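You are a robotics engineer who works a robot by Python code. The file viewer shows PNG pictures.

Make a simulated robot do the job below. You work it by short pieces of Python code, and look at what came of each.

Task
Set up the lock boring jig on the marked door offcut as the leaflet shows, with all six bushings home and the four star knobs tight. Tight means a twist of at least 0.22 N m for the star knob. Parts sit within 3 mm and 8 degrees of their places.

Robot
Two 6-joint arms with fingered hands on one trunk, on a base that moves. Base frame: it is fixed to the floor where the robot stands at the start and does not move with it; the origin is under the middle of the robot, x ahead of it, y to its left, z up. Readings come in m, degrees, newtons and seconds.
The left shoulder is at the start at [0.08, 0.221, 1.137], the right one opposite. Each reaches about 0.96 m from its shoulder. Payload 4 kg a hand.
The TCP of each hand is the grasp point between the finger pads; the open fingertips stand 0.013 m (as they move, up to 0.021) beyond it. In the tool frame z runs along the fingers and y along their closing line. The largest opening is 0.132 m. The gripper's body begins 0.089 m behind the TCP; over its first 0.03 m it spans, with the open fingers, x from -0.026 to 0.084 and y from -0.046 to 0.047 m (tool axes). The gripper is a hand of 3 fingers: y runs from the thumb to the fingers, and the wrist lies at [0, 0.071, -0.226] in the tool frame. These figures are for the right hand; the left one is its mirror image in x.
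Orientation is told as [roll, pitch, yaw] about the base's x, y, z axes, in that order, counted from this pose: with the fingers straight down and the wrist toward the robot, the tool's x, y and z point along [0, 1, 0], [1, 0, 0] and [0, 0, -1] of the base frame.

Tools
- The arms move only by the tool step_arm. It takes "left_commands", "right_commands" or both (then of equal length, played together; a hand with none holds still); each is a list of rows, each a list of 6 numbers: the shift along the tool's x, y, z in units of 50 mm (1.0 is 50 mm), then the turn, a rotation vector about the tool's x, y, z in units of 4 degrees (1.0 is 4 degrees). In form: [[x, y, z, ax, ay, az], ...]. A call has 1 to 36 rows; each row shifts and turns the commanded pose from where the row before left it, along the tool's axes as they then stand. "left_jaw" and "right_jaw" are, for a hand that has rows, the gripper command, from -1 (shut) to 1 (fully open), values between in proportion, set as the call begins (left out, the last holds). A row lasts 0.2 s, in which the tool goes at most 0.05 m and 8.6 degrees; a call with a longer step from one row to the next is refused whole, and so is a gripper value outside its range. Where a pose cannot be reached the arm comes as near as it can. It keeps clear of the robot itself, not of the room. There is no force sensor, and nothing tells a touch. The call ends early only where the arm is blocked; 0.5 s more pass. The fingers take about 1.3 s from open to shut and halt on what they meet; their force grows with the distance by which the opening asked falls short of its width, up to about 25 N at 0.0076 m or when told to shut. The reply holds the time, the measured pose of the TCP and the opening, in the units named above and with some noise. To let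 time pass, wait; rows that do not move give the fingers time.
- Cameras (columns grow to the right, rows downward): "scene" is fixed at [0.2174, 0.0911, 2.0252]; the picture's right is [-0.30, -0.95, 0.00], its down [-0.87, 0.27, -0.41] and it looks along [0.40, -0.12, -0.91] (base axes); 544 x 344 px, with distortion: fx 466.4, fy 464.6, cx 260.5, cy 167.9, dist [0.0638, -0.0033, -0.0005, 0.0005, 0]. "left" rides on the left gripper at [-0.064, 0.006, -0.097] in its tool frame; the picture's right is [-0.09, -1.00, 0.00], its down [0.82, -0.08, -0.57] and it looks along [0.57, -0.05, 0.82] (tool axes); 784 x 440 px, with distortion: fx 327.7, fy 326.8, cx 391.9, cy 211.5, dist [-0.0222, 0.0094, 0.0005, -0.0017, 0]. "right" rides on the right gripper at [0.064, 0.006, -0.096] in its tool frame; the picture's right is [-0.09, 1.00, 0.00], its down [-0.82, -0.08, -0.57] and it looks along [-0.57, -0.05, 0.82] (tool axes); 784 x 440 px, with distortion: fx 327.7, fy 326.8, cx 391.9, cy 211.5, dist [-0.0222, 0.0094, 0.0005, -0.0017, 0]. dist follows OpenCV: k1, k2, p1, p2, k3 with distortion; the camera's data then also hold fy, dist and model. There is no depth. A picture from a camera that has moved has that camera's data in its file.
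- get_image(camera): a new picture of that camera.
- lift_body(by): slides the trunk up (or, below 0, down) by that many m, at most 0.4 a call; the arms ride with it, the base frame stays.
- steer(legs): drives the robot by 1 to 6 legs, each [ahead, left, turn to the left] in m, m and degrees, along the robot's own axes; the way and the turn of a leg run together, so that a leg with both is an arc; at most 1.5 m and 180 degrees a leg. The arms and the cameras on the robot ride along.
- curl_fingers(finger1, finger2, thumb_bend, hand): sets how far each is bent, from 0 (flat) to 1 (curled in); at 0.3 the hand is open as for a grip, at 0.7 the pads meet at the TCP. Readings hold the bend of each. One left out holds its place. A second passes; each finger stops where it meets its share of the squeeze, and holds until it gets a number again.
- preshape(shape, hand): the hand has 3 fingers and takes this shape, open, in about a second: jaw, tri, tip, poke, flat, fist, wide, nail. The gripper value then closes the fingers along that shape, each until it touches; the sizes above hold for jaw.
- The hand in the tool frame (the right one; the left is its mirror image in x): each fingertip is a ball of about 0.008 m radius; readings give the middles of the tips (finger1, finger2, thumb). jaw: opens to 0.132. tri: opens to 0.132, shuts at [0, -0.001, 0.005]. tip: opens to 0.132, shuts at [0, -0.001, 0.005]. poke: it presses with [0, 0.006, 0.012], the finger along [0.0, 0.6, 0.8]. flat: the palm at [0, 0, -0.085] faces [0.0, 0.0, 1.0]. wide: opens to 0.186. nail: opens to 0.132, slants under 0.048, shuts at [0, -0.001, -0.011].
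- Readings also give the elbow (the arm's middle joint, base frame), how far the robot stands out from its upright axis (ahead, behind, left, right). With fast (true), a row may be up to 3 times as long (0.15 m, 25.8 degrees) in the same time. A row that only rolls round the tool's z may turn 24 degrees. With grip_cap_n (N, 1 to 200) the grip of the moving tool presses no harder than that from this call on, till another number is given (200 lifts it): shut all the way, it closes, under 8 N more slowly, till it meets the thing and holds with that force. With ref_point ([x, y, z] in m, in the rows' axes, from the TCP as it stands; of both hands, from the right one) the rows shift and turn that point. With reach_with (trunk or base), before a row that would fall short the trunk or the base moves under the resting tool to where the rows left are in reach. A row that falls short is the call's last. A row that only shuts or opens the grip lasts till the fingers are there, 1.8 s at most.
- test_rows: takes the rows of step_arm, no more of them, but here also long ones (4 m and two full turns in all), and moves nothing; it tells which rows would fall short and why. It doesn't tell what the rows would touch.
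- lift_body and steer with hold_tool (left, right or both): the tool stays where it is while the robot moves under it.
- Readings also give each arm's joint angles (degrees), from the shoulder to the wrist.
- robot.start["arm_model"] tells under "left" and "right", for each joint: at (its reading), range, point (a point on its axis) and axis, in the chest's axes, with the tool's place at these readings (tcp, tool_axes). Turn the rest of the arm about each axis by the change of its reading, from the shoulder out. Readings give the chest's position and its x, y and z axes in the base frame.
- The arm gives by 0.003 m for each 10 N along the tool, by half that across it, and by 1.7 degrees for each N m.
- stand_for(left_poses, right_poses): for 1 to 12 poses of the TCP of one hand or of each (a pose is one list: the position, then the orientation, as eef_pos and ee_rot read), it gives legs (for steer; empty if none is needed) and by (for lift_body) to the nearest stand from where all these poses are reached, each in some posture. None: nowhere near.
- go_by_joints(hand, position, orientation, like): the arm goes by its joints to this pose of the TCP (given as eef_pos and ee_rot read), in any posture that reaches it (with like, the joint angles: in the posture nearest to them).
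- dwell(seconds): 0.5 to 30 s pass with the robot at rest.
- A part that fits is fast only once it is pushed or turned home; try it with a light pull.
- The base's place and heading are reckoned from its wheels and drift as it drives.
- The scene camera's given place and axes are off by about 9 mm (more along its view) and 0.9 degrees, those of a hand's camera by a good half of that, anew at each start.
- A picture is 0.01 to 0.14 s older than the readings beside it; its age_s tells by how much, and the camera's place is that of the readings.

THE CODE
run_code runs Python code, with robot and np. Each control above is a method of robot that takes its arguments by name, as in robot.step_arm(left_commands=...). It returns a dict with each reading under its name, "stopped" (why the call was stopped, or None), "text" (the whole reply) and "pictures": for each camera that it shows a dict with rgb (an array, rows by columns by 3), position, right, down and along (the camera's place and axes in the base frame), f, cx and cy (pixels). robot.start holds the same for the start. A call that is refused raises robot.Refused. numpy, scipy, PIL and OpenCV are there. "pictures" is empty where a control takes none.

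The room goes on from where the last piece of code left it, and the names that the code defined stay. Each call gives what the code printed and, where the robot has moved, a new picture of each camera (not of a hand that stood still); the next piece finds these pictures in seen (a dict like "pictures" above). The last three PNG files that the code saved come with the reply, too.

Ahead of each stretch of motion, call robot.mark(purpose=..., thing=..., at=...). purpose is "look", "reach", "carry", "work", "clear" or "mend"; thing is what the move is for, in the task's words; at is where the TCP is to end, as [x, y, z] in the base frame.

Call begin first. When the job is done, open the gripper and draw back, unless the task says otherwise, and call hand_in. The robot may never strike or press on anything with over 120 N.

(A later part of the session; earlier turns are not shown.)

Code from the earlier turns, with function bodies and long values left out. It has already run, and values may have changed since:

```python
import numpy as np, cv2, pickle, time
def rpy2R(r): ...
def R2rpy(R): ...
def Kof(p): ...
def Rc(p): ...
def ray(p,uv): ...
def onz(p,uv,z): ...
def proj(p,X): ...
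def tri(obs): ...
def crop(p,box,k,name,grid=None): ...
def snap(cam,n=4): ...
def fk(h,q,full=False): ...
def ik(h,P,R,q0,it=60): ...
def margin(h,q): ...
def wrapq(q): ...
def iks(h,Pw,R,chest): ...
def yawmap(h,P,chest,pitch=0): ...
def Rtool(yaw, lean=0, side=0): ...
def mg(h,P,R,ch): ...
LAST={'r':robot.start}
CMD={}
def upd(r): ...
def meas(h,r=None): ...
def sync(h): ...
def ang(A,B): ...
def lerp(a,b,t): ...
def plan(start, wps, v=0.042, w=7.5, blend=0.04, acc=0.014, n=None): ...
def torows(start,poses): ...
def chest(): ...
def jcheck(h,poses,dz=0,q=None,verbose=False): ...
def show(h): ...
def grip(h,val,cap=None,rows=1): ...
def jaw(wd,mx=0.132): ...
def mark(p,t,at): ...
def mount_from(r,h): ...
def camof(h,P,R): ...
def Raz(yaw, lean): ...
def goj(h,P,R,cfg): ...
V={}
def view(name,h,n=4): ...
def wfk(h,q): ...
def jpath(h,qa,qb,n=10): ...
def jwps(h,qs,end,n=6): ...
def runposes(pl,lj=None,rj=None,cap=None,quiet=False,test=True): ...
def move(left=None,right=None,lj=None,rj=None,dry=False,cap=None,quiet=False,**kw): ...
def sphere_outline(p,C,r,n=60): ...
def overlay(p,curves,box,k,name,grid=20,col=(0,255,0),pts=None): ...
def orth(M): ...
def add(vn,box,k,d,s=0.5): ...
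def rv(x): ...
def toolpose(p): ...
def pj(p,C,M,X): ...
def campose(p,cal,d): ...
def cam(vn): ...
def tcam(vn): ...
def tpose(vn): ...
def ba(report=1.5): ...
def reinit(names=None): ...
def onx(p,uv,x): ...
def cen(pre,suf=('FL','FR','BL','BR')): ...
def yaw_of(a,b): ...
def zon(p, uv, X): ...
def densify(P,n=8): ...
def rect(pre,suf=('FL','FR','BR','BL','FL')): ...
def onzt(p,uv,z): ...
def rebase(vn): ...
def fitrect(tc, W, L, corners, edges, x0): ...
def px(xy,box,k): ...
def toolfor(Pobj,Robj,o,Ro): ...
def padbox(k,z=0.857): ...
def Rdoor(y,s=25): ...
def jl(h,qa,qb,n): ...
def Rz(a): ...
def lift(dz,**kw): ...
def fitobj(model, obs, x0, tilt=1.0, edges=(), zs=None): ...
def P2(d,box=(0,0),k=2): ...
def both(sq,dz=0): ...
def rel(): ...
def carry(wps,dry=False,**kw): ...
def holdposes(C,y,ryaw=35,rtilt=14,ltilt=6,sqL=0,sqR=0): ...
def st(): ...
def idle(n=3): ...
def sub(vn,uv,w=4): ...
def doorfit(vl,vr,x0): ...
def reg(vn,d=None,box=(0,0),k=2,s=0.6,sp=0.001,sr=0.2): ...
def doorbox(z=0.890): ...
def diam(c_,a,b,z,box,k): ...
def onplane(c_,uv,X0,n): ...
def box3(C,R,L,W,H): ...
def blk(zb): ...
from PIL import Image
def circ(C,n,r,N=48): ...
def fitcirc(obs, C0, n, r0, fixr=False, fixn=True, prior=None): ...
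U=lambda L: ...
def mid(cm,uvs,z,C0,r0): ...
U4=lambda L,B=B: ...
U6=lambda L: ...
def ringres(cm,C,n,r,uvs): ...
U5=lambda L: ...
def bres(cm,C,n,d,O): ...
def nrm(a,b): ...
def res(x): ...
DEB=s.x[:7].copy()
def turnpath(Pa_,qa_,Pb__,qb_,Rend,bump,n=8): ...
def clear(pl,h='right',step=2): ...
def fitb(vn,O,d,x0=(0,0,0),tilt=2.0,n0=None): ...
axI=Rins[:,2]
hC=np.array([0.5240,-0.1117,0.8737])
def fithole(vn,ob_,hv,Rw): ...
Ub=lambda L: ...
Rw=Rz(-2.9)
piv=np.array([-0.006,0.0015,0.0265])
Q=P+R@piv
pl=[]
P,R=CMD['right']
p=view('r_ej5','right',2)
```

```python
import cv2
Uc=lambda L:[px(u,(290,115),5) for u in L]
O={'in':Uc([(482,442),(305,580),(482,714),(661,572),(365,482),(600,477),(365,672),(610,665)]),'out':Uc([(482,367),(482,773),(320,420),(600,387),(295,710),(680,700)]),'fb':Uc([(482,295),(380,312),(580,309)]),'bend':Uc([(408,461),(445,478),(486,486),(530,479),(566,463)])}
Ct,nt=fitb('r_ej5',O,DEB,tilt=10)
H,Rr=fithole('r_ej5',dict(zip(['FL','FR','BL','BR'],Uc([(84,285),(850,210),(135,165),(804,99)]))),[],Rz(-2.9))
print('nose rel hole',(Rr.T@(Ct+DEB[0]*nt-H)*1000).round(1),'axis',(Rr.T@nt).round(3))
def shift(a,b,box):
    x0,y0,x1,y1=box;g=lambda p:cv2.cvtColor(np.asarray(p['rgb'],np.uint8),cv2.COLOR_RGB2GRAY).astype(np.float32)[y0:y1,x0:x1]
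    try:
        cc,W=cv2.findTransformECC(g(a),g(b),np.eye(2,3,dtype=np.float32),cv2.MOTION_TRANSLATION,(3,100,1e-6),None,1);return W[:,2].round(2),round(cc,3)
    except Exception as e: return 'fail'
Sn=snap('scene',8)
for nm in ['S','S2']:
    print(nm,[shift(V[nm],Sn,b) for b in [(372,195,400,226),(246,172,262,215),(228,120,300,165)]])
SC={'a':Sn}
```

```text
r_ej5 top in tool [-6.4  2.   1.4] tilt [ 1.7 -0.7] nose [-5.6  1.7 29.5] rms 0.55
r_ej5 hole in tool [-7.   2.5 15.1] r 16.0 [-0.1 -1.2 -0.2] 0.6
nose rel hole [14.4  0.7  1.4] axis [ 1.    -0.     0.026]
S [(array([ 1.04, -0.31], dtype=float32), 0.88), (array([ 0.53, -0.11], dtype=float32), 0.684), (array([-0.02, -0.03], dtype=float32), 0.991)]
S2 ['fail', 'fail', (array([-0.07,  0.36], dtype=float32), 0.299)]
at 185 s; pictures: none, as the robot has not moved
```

```python
def side(ps,box,k,name):
    ims=[]
    for p in ps:
        crop(p,box,k,'t.png',5 if k>8 else 10);ims.append(Image.open('t.png').copy())
    im=Image.new('RGB',(sum(i.width for i in ims),ims[0].height));x_=0
    for i in ims: im.paste(i,(x_,0));x_+=i.width
    im.save(name)
side([V['S'],Sn],(355,145,405,235),12,'a.png')
side([V['S'],Sn],(240,170,290,255),12,'b.png')
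```

```text
at 185 s; pictures: a.png, t.png, b.png
```

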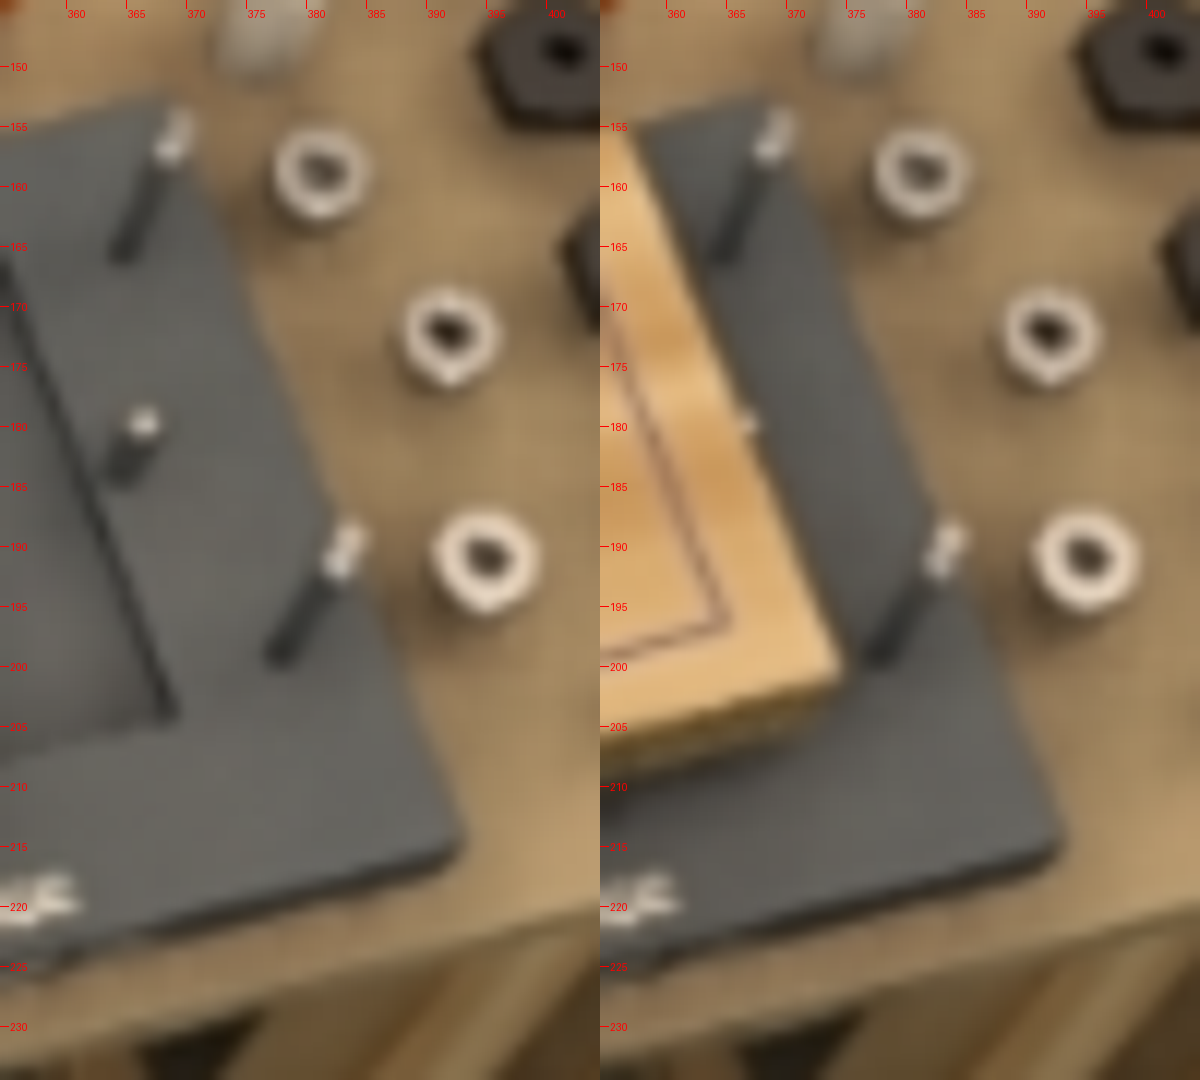

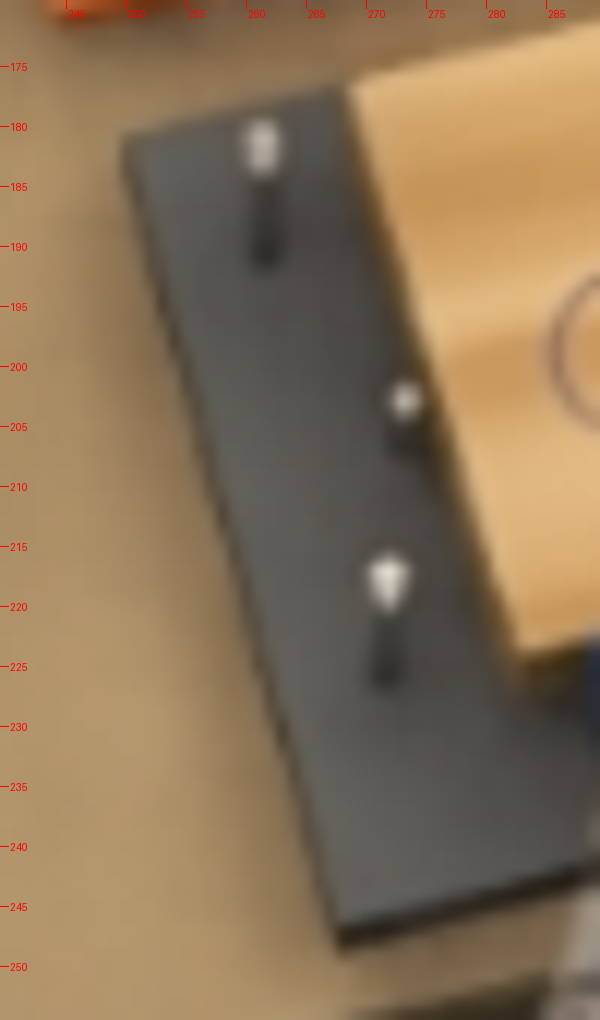

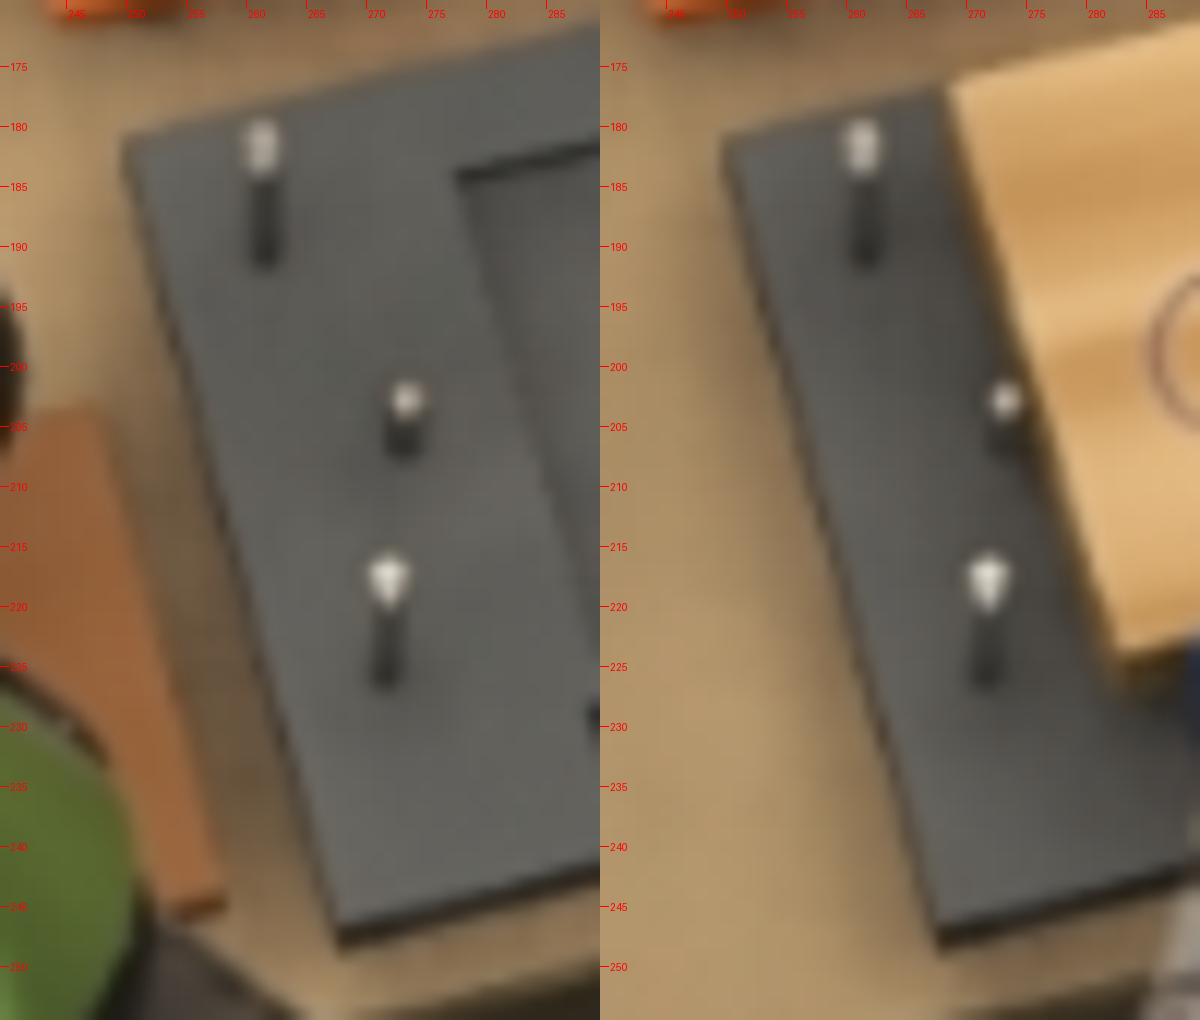

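```python
P,R=CMD['right']
grip('right',jaw(0.048))
Rp=Rz(-3.2)@Rtool(270,90)
Pc=P+R@np.array([-0.0068,-0.0008,0.0014])   # flange face point for the TCP line
Pb1=Pc-0.0155*Rp[:,2]
move(right=[(P-0.009*R[:,2]-[0,0,0.002],R,0.01),(Pb1,Rp,0.008)],blend=0.004,quiet=True)
grip('right',jaw(0.007),200)
p=view('r_ep0','right',2)
move(right=[(Pb1+0.013*Rp[:,2],Rp,0.004)])
p=view('r_ep1','right',2)
side([V['r_ep0'],p],(280,115,490,305),3.5,'a.png');print(LAST['r']['right_fingertips'])
```

```text
grip right 0.0484 [0.55, 0.55, 0.55] [[0.0115, 0.0313, 0.0045], [-0.0114, 0.0334, 0.0067], [0.0003, -0.0332, 0.0044]]
grip right 0.0178 [0.67, 0.66, 0.89] [[0.0123, 0.0142, 0.0026], [-0.0128, 0.0148, 0.0045], [-0.0008, -0.0004, -0.0049]]
right t 193.9 P [ 0.5068 -0.1132  0.8741] rpy [90.1, -0.1, -93.9] w 0.0177 err mm [-1.7 -5.8  0.2] deg [-0.1 -0.1 -0.7] q [-10.5, -32.1, 0.0, 84.4, -38.1, 44.4, 119.2] chest [0.1177, 0.0368, 1.4497]
[[0.0123, 0.0142, 0.0026], [-0.012, 0.0114, 0.0017], [-0.0008, -0.0004, -0.0049]]
at 194 s; pictures: scene, right, t.png, a.png
```

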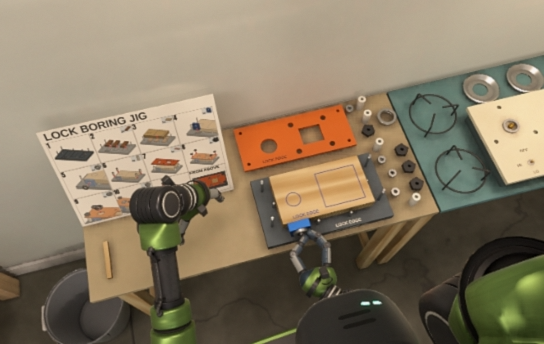

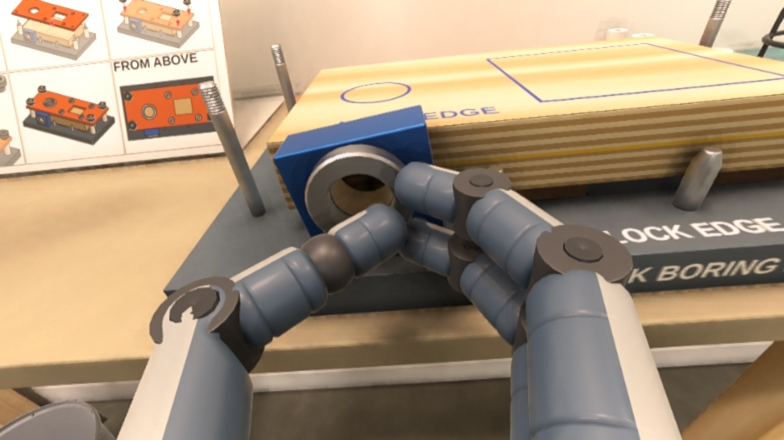

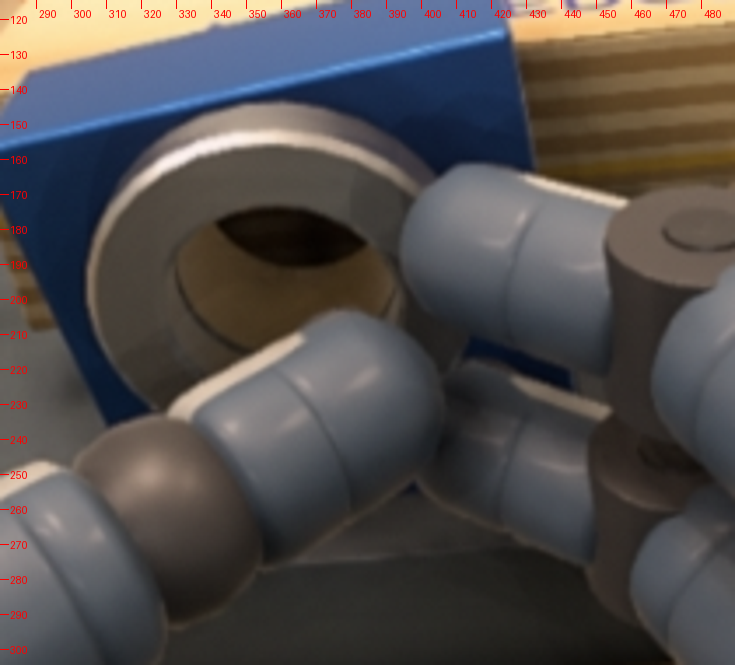

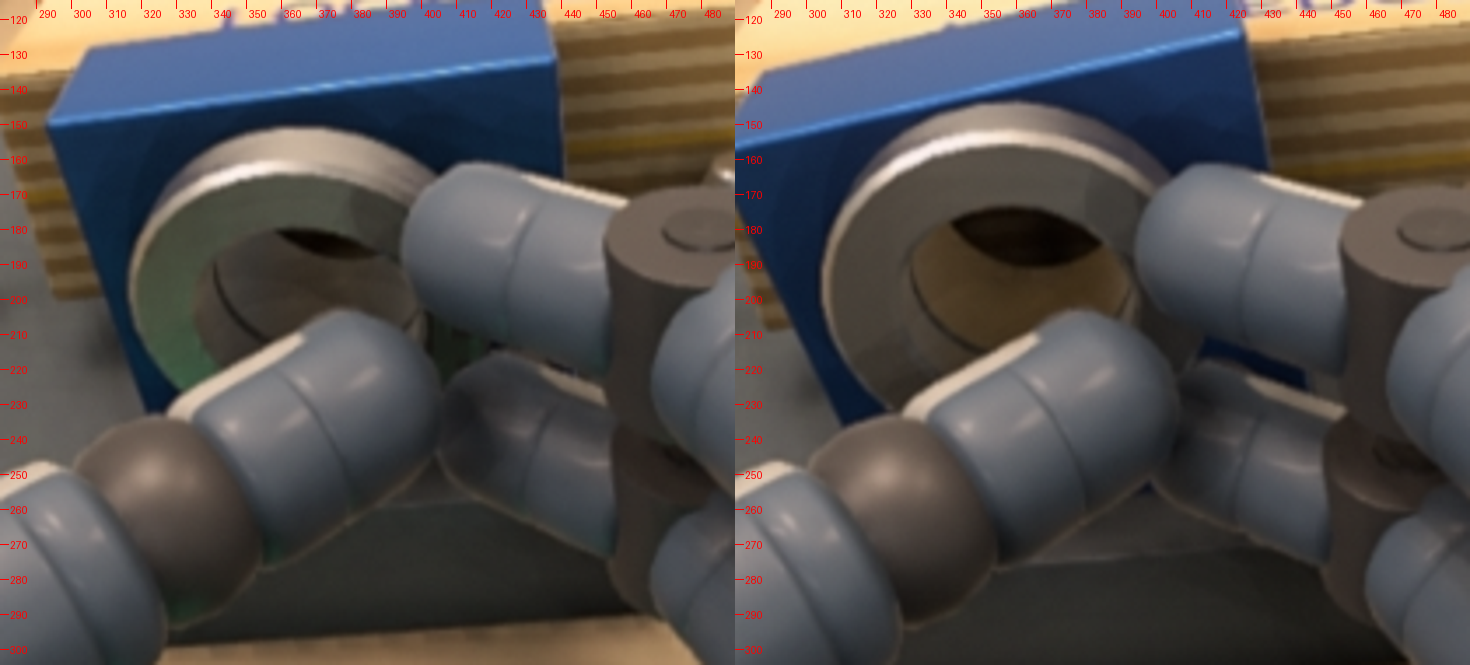

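```python
P,R=CMD['right']
mark('mend','edge bushing',P-0.02*R[:,2])
pl=[(P+R@np.array(d)/1000,R) for d in [(0,2,-1),(0,3,-4),(0,3,-10),(0,1,-17),(0,0,-20)]]
runposes({'right':pl},rj=jaw(0.05))
p=view('r_ep2','right',3)
crop(p,(280,85,490,285),5,'a.png',10);print(LAST['r']['right_fingertips'],LAST['r']['right_bend'])
```

```text
right t 195.6 P [ 0.4902 -0.1067  0.8733] rpy [90.1, -0.1, -93.3] w 0.0502 err mm [ 1.7 -0.4 -0.6] deg [-0.1 -0.1 -0.1] q [-15.3, -33.9, 0.0, 85.0, -32.0, 43.6, 114.3] chest [0.118, 0.0384, 1.4495]
[[0.0123, 0.0334, 0.005], [-0.0127, 0.0331, 0.0049], [-0.0001, -0.0351, 0.0045]] [0.55, 0.55, 0.55]
at 196 s; pictures: scene, right, a.png
```

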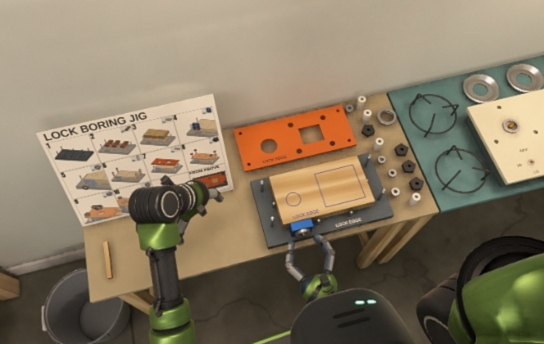

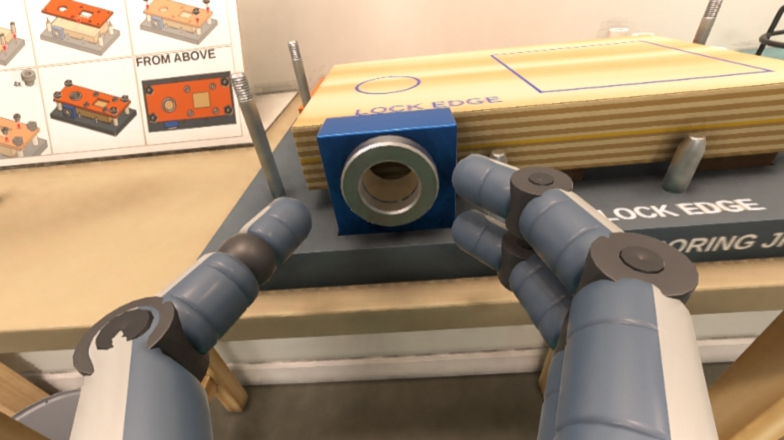

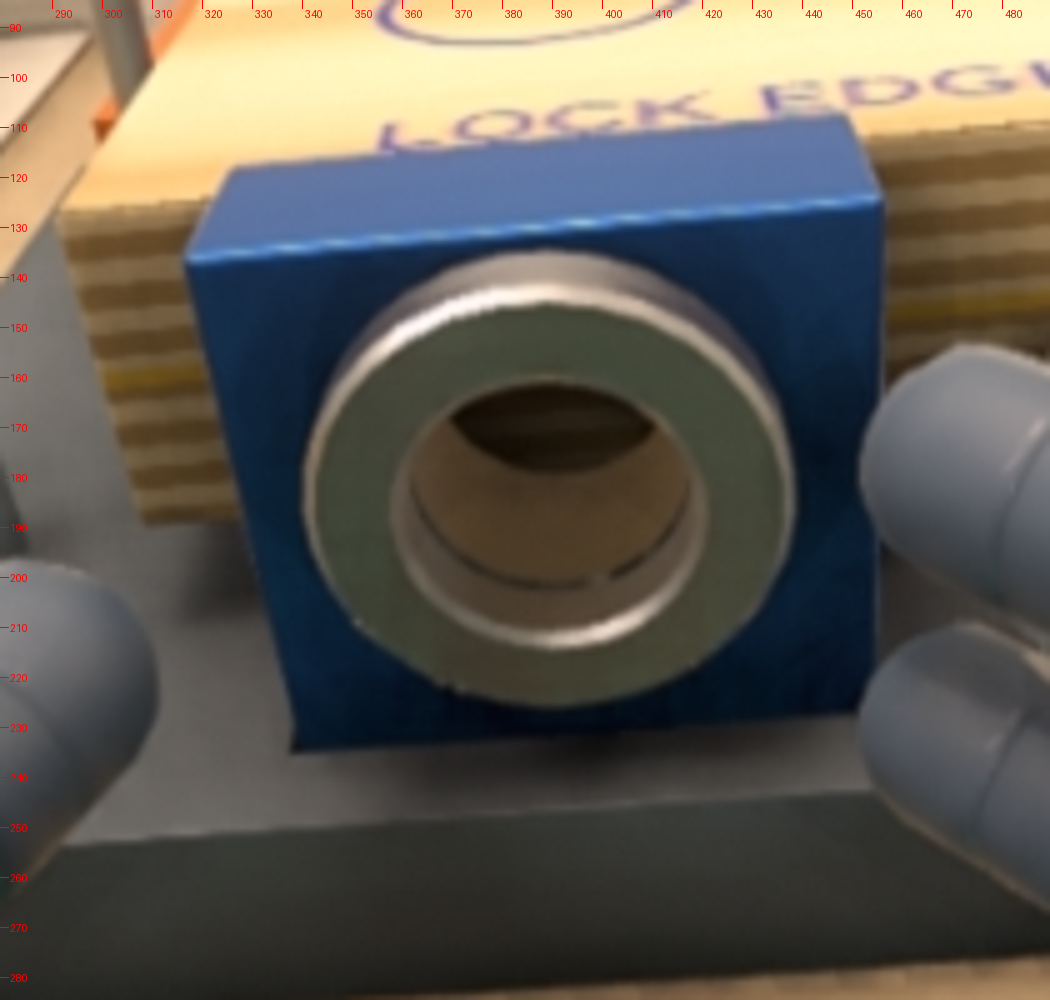

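```python
Ud=lambda L:[px(u,(280,85),5) for u in L]
O={'in':Ud([(548,376),(388,510),(552,651),(711,505),(435,418),(660,412),(440,615),(665,608)]),'out':Ud([(548,302),(314,505),(552,707),(784,495),(385,355),(715,355),(385,652),(720,645)]),'fb':Ud([(548,250),(440,277),(660,276)]),'bend':Ud([(452,420),(495,457),(552,472),(610,458),(657,422)])}
Ct,nt=fitb('r_ep2',O,DEB,x0=(0,0,0.02),tilt=10)
H,Rr=fithole('r_ep2',dict(zip(['FL','FR','BL','BR'],Ud([(184,258),(884,196),(232,169),(845,113)]))),[],Rz(-2.9))
print('nose rel hole',(Rr.T@(Ct+DEB[0]*nt-H)*1000).round(1),'top rel',(Rr.T@(Ct-H)*1000).round(1),'axis',(Rr.T@nt).round(3))
p=V['r_ep2'];Image.fromarray(p['rgb']).resize((1568,880),Image.LANCZOS).save('a.png')
```

```text
r_ep2 top in tool [-0.1  3.6 20.8] tilt [0.6 0.4] nose [ 0.2  3.8 49. ] rms 0.39
r_ep2 hole in tool [-1.3  4.  33.2] r 16.0 [-0.6 -0.2 -0.1] 0.4
nose rel hole [15.8  0.2  1.6] top rel [-12.4   0.3   1.2] axis [ 1.    -0.003  0.017]
at 196 s; pictures: a.png
```

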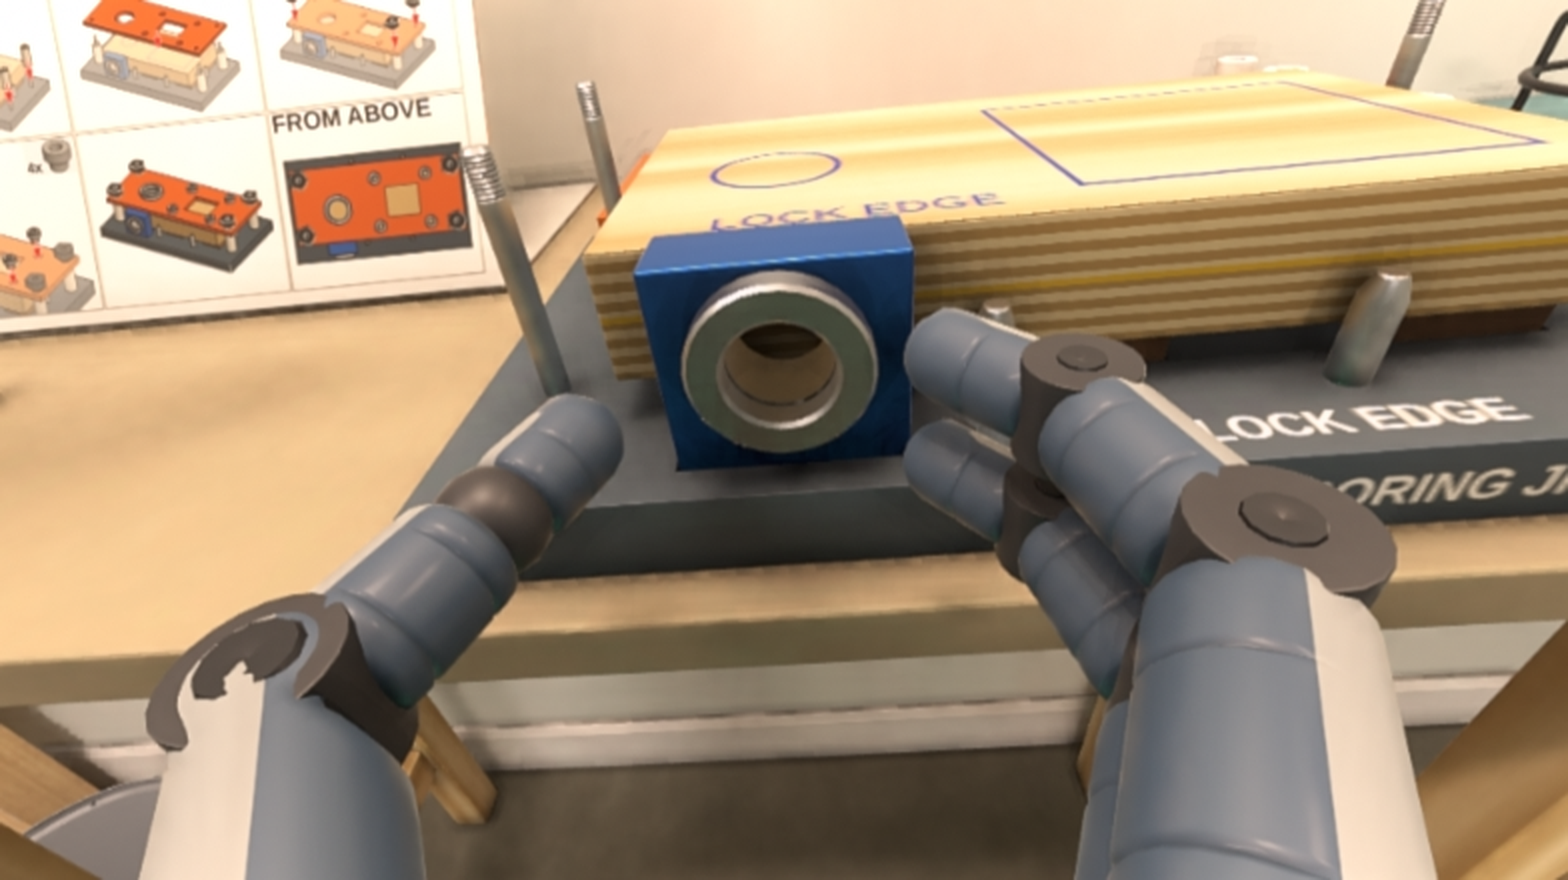

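```python
P,R=CMD['right']
mark('work','edge bushing',P+0.016*R[:,2])
grip('right',jaw(0.007),rows=2)
Pq=P+R@np.array([-0.0013,0.0007,0])
move(right=[(Pq+0.005*R[:,2],R,0.006),(Pq+0.014*R[:,2],R,0.003)],blend=0.002)
p=view('r_ep3','right',2)
crop(p,(280,85,490,285),5,'a.png',10);print(LAST['r']['right_fingertips'],LAST['r']['right_bend'])
```

```text
grip right 0.007 [0.68, 0.69, 0.68] [[0.0126, 0.011, 0.0051], [-0.0119, 0.0112, 0.0056], [0.0007, -0.0116, 0.0044]]
right t 198.9 P [ 0.5006 -0.1093  0.8726] rpy [90.0, -0.1, -93.1] w 0.0078 err mm [-1.8 -1.5  0. ] deg [-0.1  0.   0.1] q [-11.0, -32.5, 0.0, 84.3, -38.1, 45.1, 118.9] chest [0.1181, 0.0409, 1.4506]
[[0.0126, 0.011, 0.0051], [-0.0119, 0.0112, 0.0056], [0.0007, -0.0116, 0.0044]] [0.68, 0.69, 0.68]
at 199 s; pictures: scene, right, a.png
```

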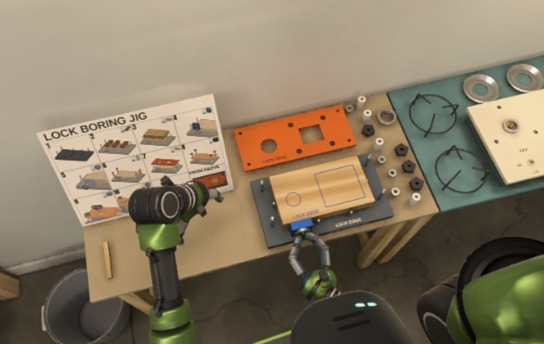

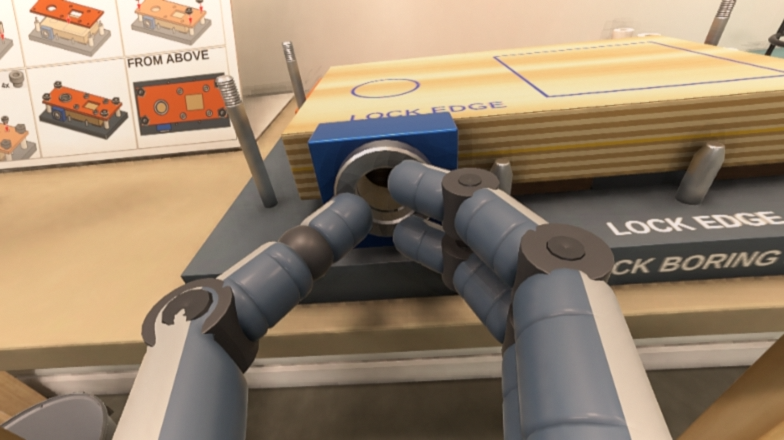

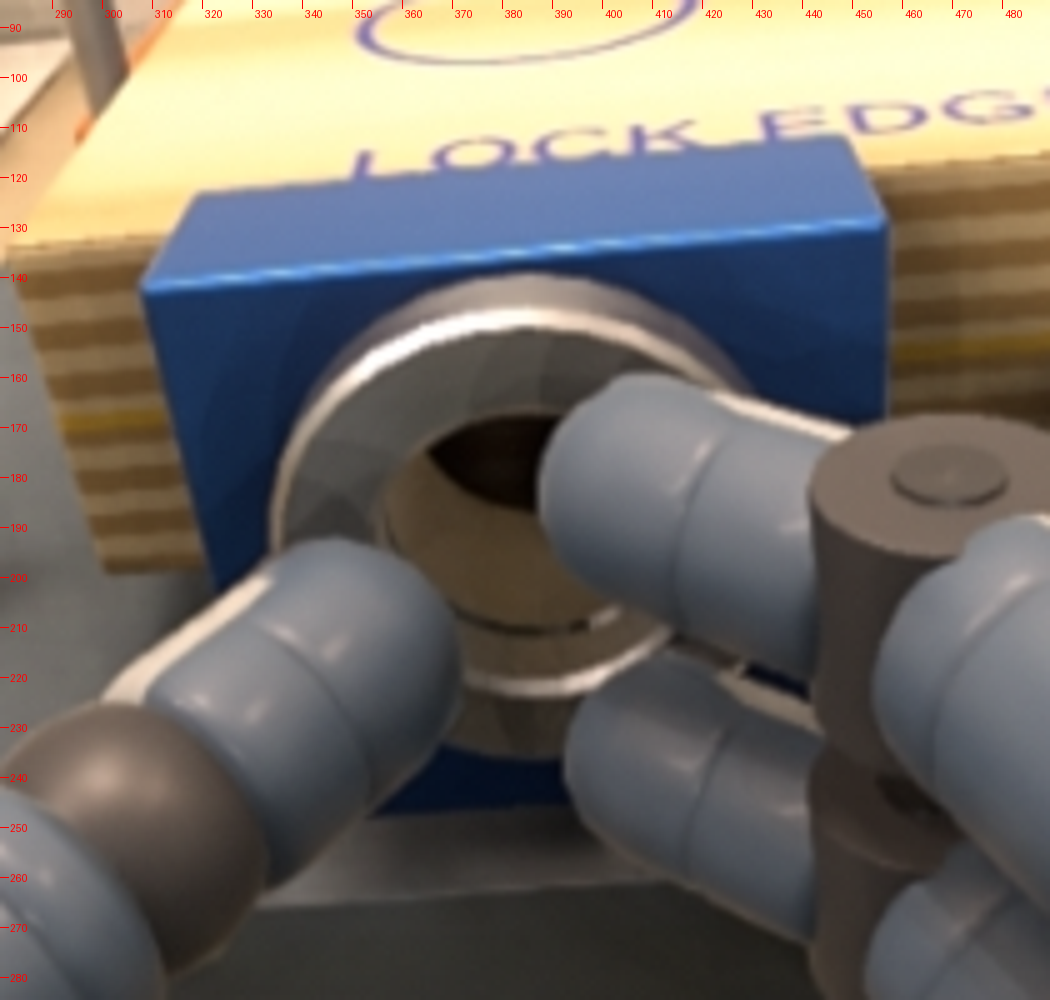

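```python
P,R=CMD['right']
move(right=[(P+0.006*R[:,2],R,0.002)])
p=view('r_ep4','right',2)
side([V['r_ep3'],p],(300,105,470,255),4.5,'a.png');print(LAST['r']['right_fingertips'],LAST['r']['right_bend'])
```

```text
right t 200.1 P [ 0.5019 -0.1086  0.8727] rpy [89.9, -0.1, -93.1] w 0.0089 err mm [-6.5 -0.5  0.1] deg [-0.1  0.1  0.1] q [-10.5, -32.4, 0.0, 84.4, -39.0, 45.0, 119.7] chest [0.1154, 0.04, 1.4505]
[[0.0126, 0.011, 0.0051], [-0.0119, 0.0112, 0.004], [0.0007, -0.0116, 0.0044]] [0.68, 0.69, 0.67]
at 200 s; pictures: scene, t.png, a.png
```

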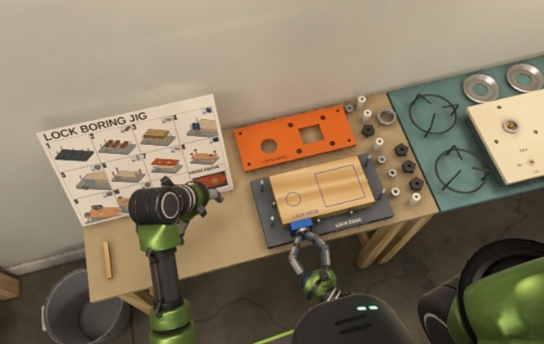

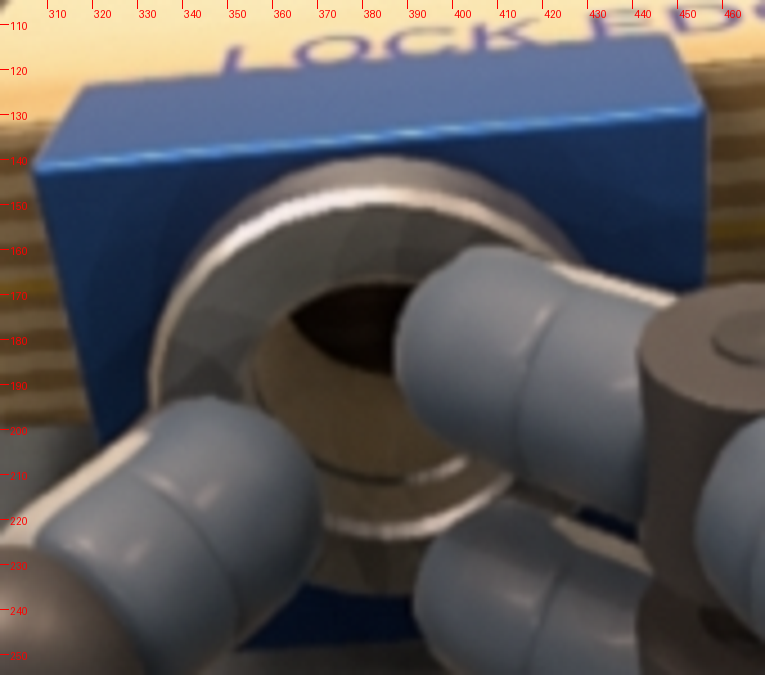

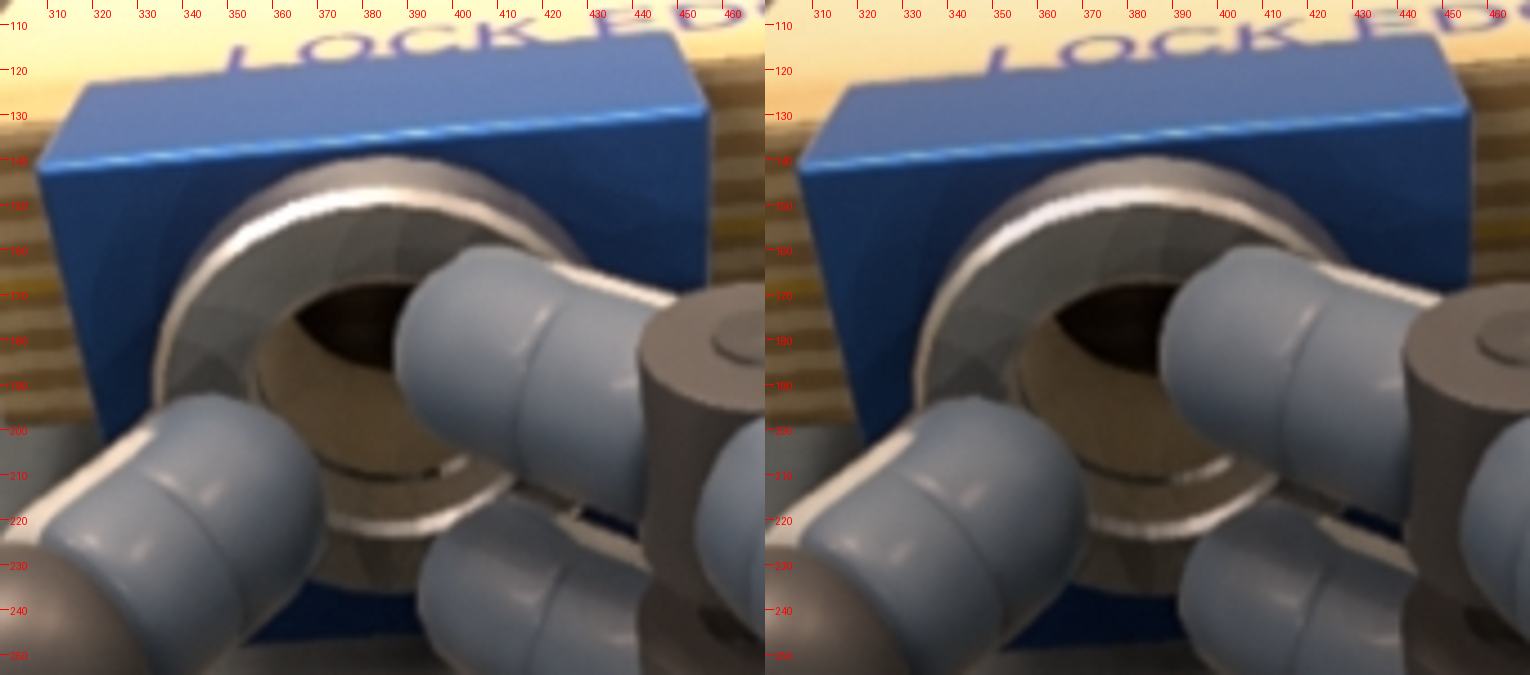

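```python
p=view('l_x','left',4);cm=cam('l_x');print(proj(cm,hC),cm['position'])
Image.fromarray(p['rgb']).save('a.png')
```

```text
[559.6862 309.7305] [0.6486 0.1643 1.0754]
at 200 s; pictures: a.png
```

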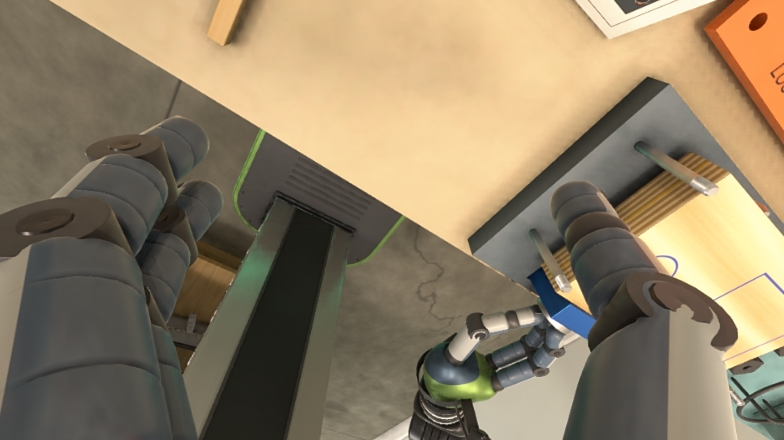

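```python
P,R=CMD['right']
move(right=[(P+0.004*R[:,2],R,0.002)])
p=view('r_ep5','right',2)
P,R=CMD['right']
Rv=Rz(-3.2)@Rtool(262,68)
Pv=np.array([0.505,-0.112,0.935])
wp=[(P-0.022*R[:,2],R,0.01),(np.array([0.488,-0.110,0.905]),Rz(-3.2)@Rtool(267,82)),(Pv,Rv)]
move(right=wp,dry=True)
side([V['r_ep4'],p],(300,105,470,255),4.5,'a.png');print(LAST['r']['right_fingertips'])
```

```text
right t 201.1 P [ 0.5046 -0.11    0.8709] rpy [89.8, -0.2, -93.3] w 0.0062 err mm [-7.8 -1.6 -1.7] deg [-0.2  0.2 -0.1] q [-9.5, -32.0, 0.0, 84.1, -40.2, 45.2, 120.7] chest [0.115, 0.04, 1.4505]
right rows 7 margin,step,q (np.float64(-15.5), np.float64(20.9), array([ -6.9, -41.6,   0. , 114.8, -84.9,  29.9, 187.5]))
right hand would fall short: row 6, 7 (row 6: joint 6 at its end (1 is at the shoulder); short by 0.004 m and 2.0 degrees; another posture of the arm reaches the last pose; with reach_with the robot looks for a place from which the rows are in reach)
right fingertips at the last pose, as now bent (base frame): [[0.512, -0.121, 0.944], [0.503, -0.116, 0.922], [0.509, -0.106, 0.935]]
[[0.0119, 0.0059, 0.0037], [-0.0121, 0.0051, 0.0026], [-0.0002, -0.0077, 0.0021]]
at 201 s; pictures: scene, t.png, a.png
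```

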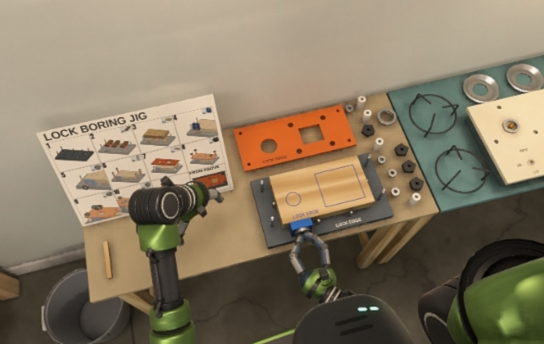

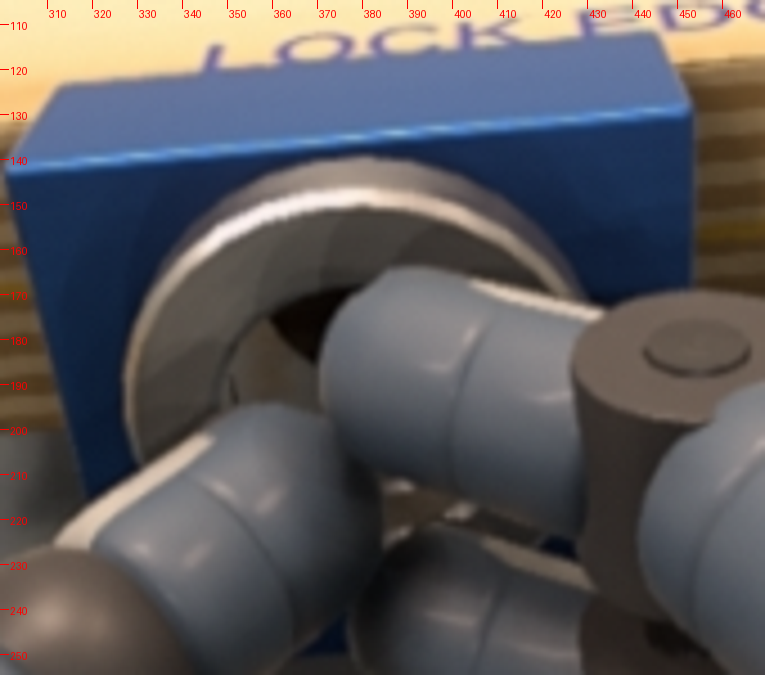

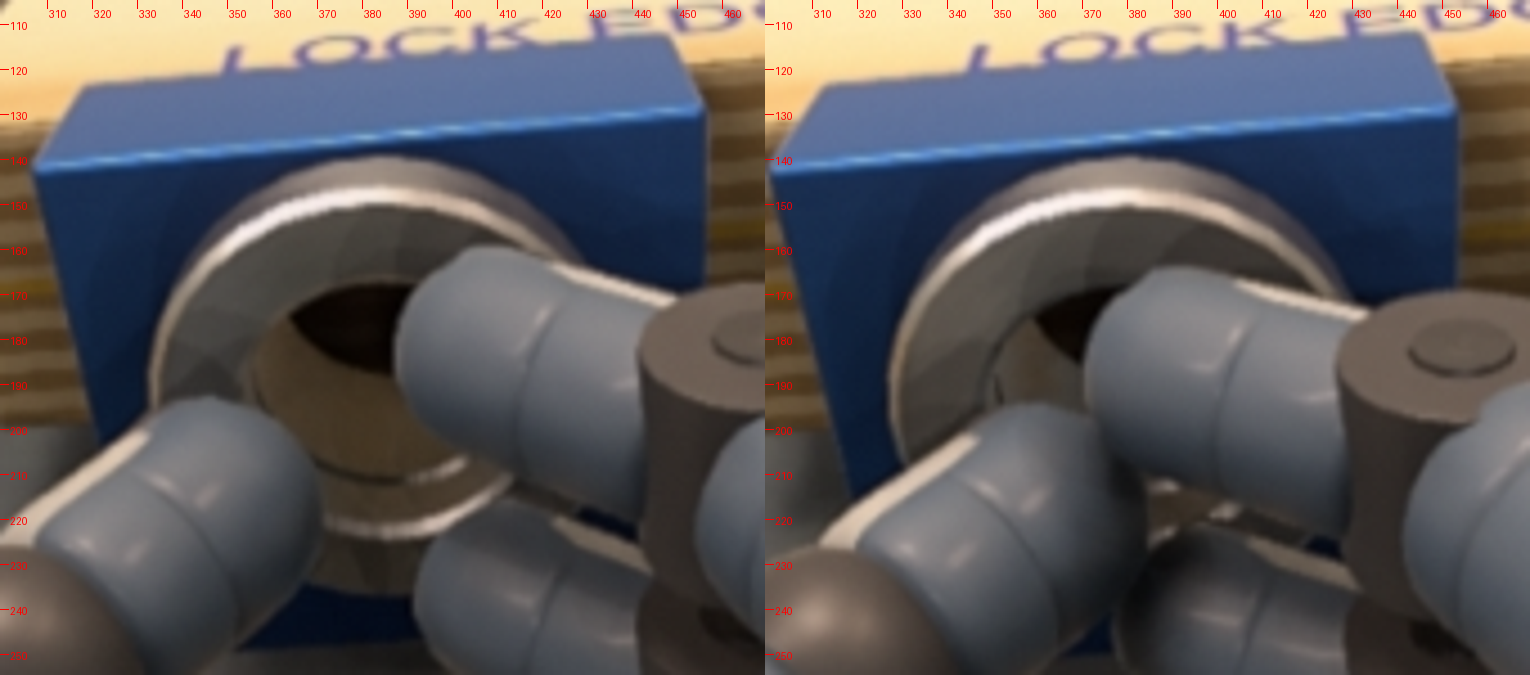

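```python
ch0=chest()[0].copy();ch0[0]=0.120
def best(h,P,cz,lean=0,yaws=range(40,200,10)):
    out=[]
    for yw in yaws:
        qs=iks(h,np.array(P),Rz(yw-90)@Rtool(90,lean),[ch0[0],ch0[1],cz])
        m=margin(h,qs[0 if h=='right' else -1]) if qs else -99
        if m>=3: out.append((yw,int(m)))
    return out
TG={'sp1':(0.519,-0.434,0.865),'sp2':(0.703,-0.41,0.865),'sp3':(0.801,-0.416,0.865),'sp4':(0.85,-0.419,0.865),'FL':(0.568,-0.0435,0.965),'BL':(0.671,-0.049,0.965),'FR':(0.549,-0.343,0.965),'BR':(0.653,-0.349,0.965)}
for cz in [1.36,1.40,1.45]:
    print('chest',cz)
    for k_,P_ in TG.items(): print('  ',k_,best('right',P_,cz))
```

```text
chest 1.36
   sp1 [(60, 6), (70, 12), (80, 18), (90, 18), (100, 13), (110, 7), (170, 5), (180, 11), (190, 16)]
   sp2 [(60, 7), (70, 12), (80, 18), (90, 21), (100, 18), (110, 14), (120, 9), (130, 3), (190, 8)]
   sp3 [(60, 21), (70, 23), (80, 23), (90, 22), (100, 20), (110, 16), (120, 12), (130, 6), (190, 7)]
   sp4 [(100, 23), (110, 19), (120, 14), (130, 8), (190, 8)]
   FL [(140, 4), (150, 9), (160, 13), (170, 6)]
   BL [(130, 7), (140, 12), (150, 14), (160, 9)]
   FR [(100, 7), (110, 11), (120, 10), (130, 3), (190, 9)]
   BR [(90, 5), (100, 10), (110, 14), (120, 11), (130, 5), (190, 5)]
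chest 1.4
   sp1 [(50, 5), (60, 11), (70, 17), (80, 21), (90, 18), (100, 13), (110, 8), (170, 5), (180, 11), (190, 16)]
   sp2 [(40, 3), (50, 7), (60, 12), (70, 17), (80, 23), (90, 22), (100, 19), (110, 15), (120, 10), (130, 3), (190, 9)]
   sp3 [(70, 15), (80, 24), (90, 23), (100, 21), (110, 18), (120, 13), (130, 7), (190, 8)]
   sp4 [(120, 17), (130, 11), (140, 3), (190, 10)]
   FL [(130, 4), (140, 10), (150, 15), (160, 12), (170, 6)]
   BL [(120, 7), (130, 12), (140, 17), (150, 14), (160, 8)]
   FR [(90, 7), (100, 12), (110, 15), (120, 9), (130, 3), (190, 9)]
   BR [(80, 4), (90, 9), (100, 14), (110, 16), (120, 11), (130, 5), (190, 5)]
chest 1.45
   sp1 [(40, 5), (50, 11), (60, 17), (70, 23), (80, 21), (90, 18), (100, 14), (110, 9), (170, 6), (180, 12), (190, 17)]
   sp2 [(40, 11), (50, 15), (60, 19), (70, 24), (80, 23), (90, 22), (100, 20), (110, 16), (120, 11), (130, 5), (180, 4), (190, 10)]
   sp3 [(100, 24), (110, 21), (120, 16), (130, 10), (180, 4), (190, 11)]
   sp4 []
   FL [(120, 5), (130, 11), (140, 17), (150, 17), (160, 12), (170, 6)]
   BL [(110, 7), (120, 12), (130, 18), (140, 18), (150, 14), (160, 9), (170, 3)]
   FR [(80, 8), (90, 14), (100, 19), (110, 15), (120, 9), (130, 3), (190, 9)]
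   BR [(70, 4), (80, 10), (90, 15), (100, 20), (110, 16), (120, 11), (130, 5), (190, 5)]
at 201 s; pictures: none, as the robot has not moved
```

```python
P,R=CMD['right']
Pv=np.array([0.512,-0.120,0.945]);Rv=Rz(-6)@Rtool(267,90)
mark('clear','edge bushing',Pv)
move(right=[(P-0.021*R[:,2],R,0.008)],quiet=True)
wp=[(np.array([0.486,-0.112,0.915]),R),(Pv,Rv)]
move(right=wp,rj=jaw(0.05))
p=view('r_ev','right')
u=proj(cam('r_ev'),hC);print(u)
B=(int(u[0])-100,int(u[1])-100,int(u[0])+100,int(u[1])+80);print(B)
crop(p,B,5,'a.png',10)
```

```text
right t 203.8 P [ 0.514  -0.1214  0.9453] rpy [90.2, 3.3, -96.3] w 0.0488 err mm [ 2.  -1.4  0.3] deg [ 0.3 -0.2 -0.3] q [-10.5, -38.1, 0.0, 100.7, -40.6, 37.1, 127.6] chest [0.1196, 0.0384, 1.4508]
[383.7439 325.528 ]
(283, 225, 483, 405)
at 204 s; pictures: scene, right, a.png
```

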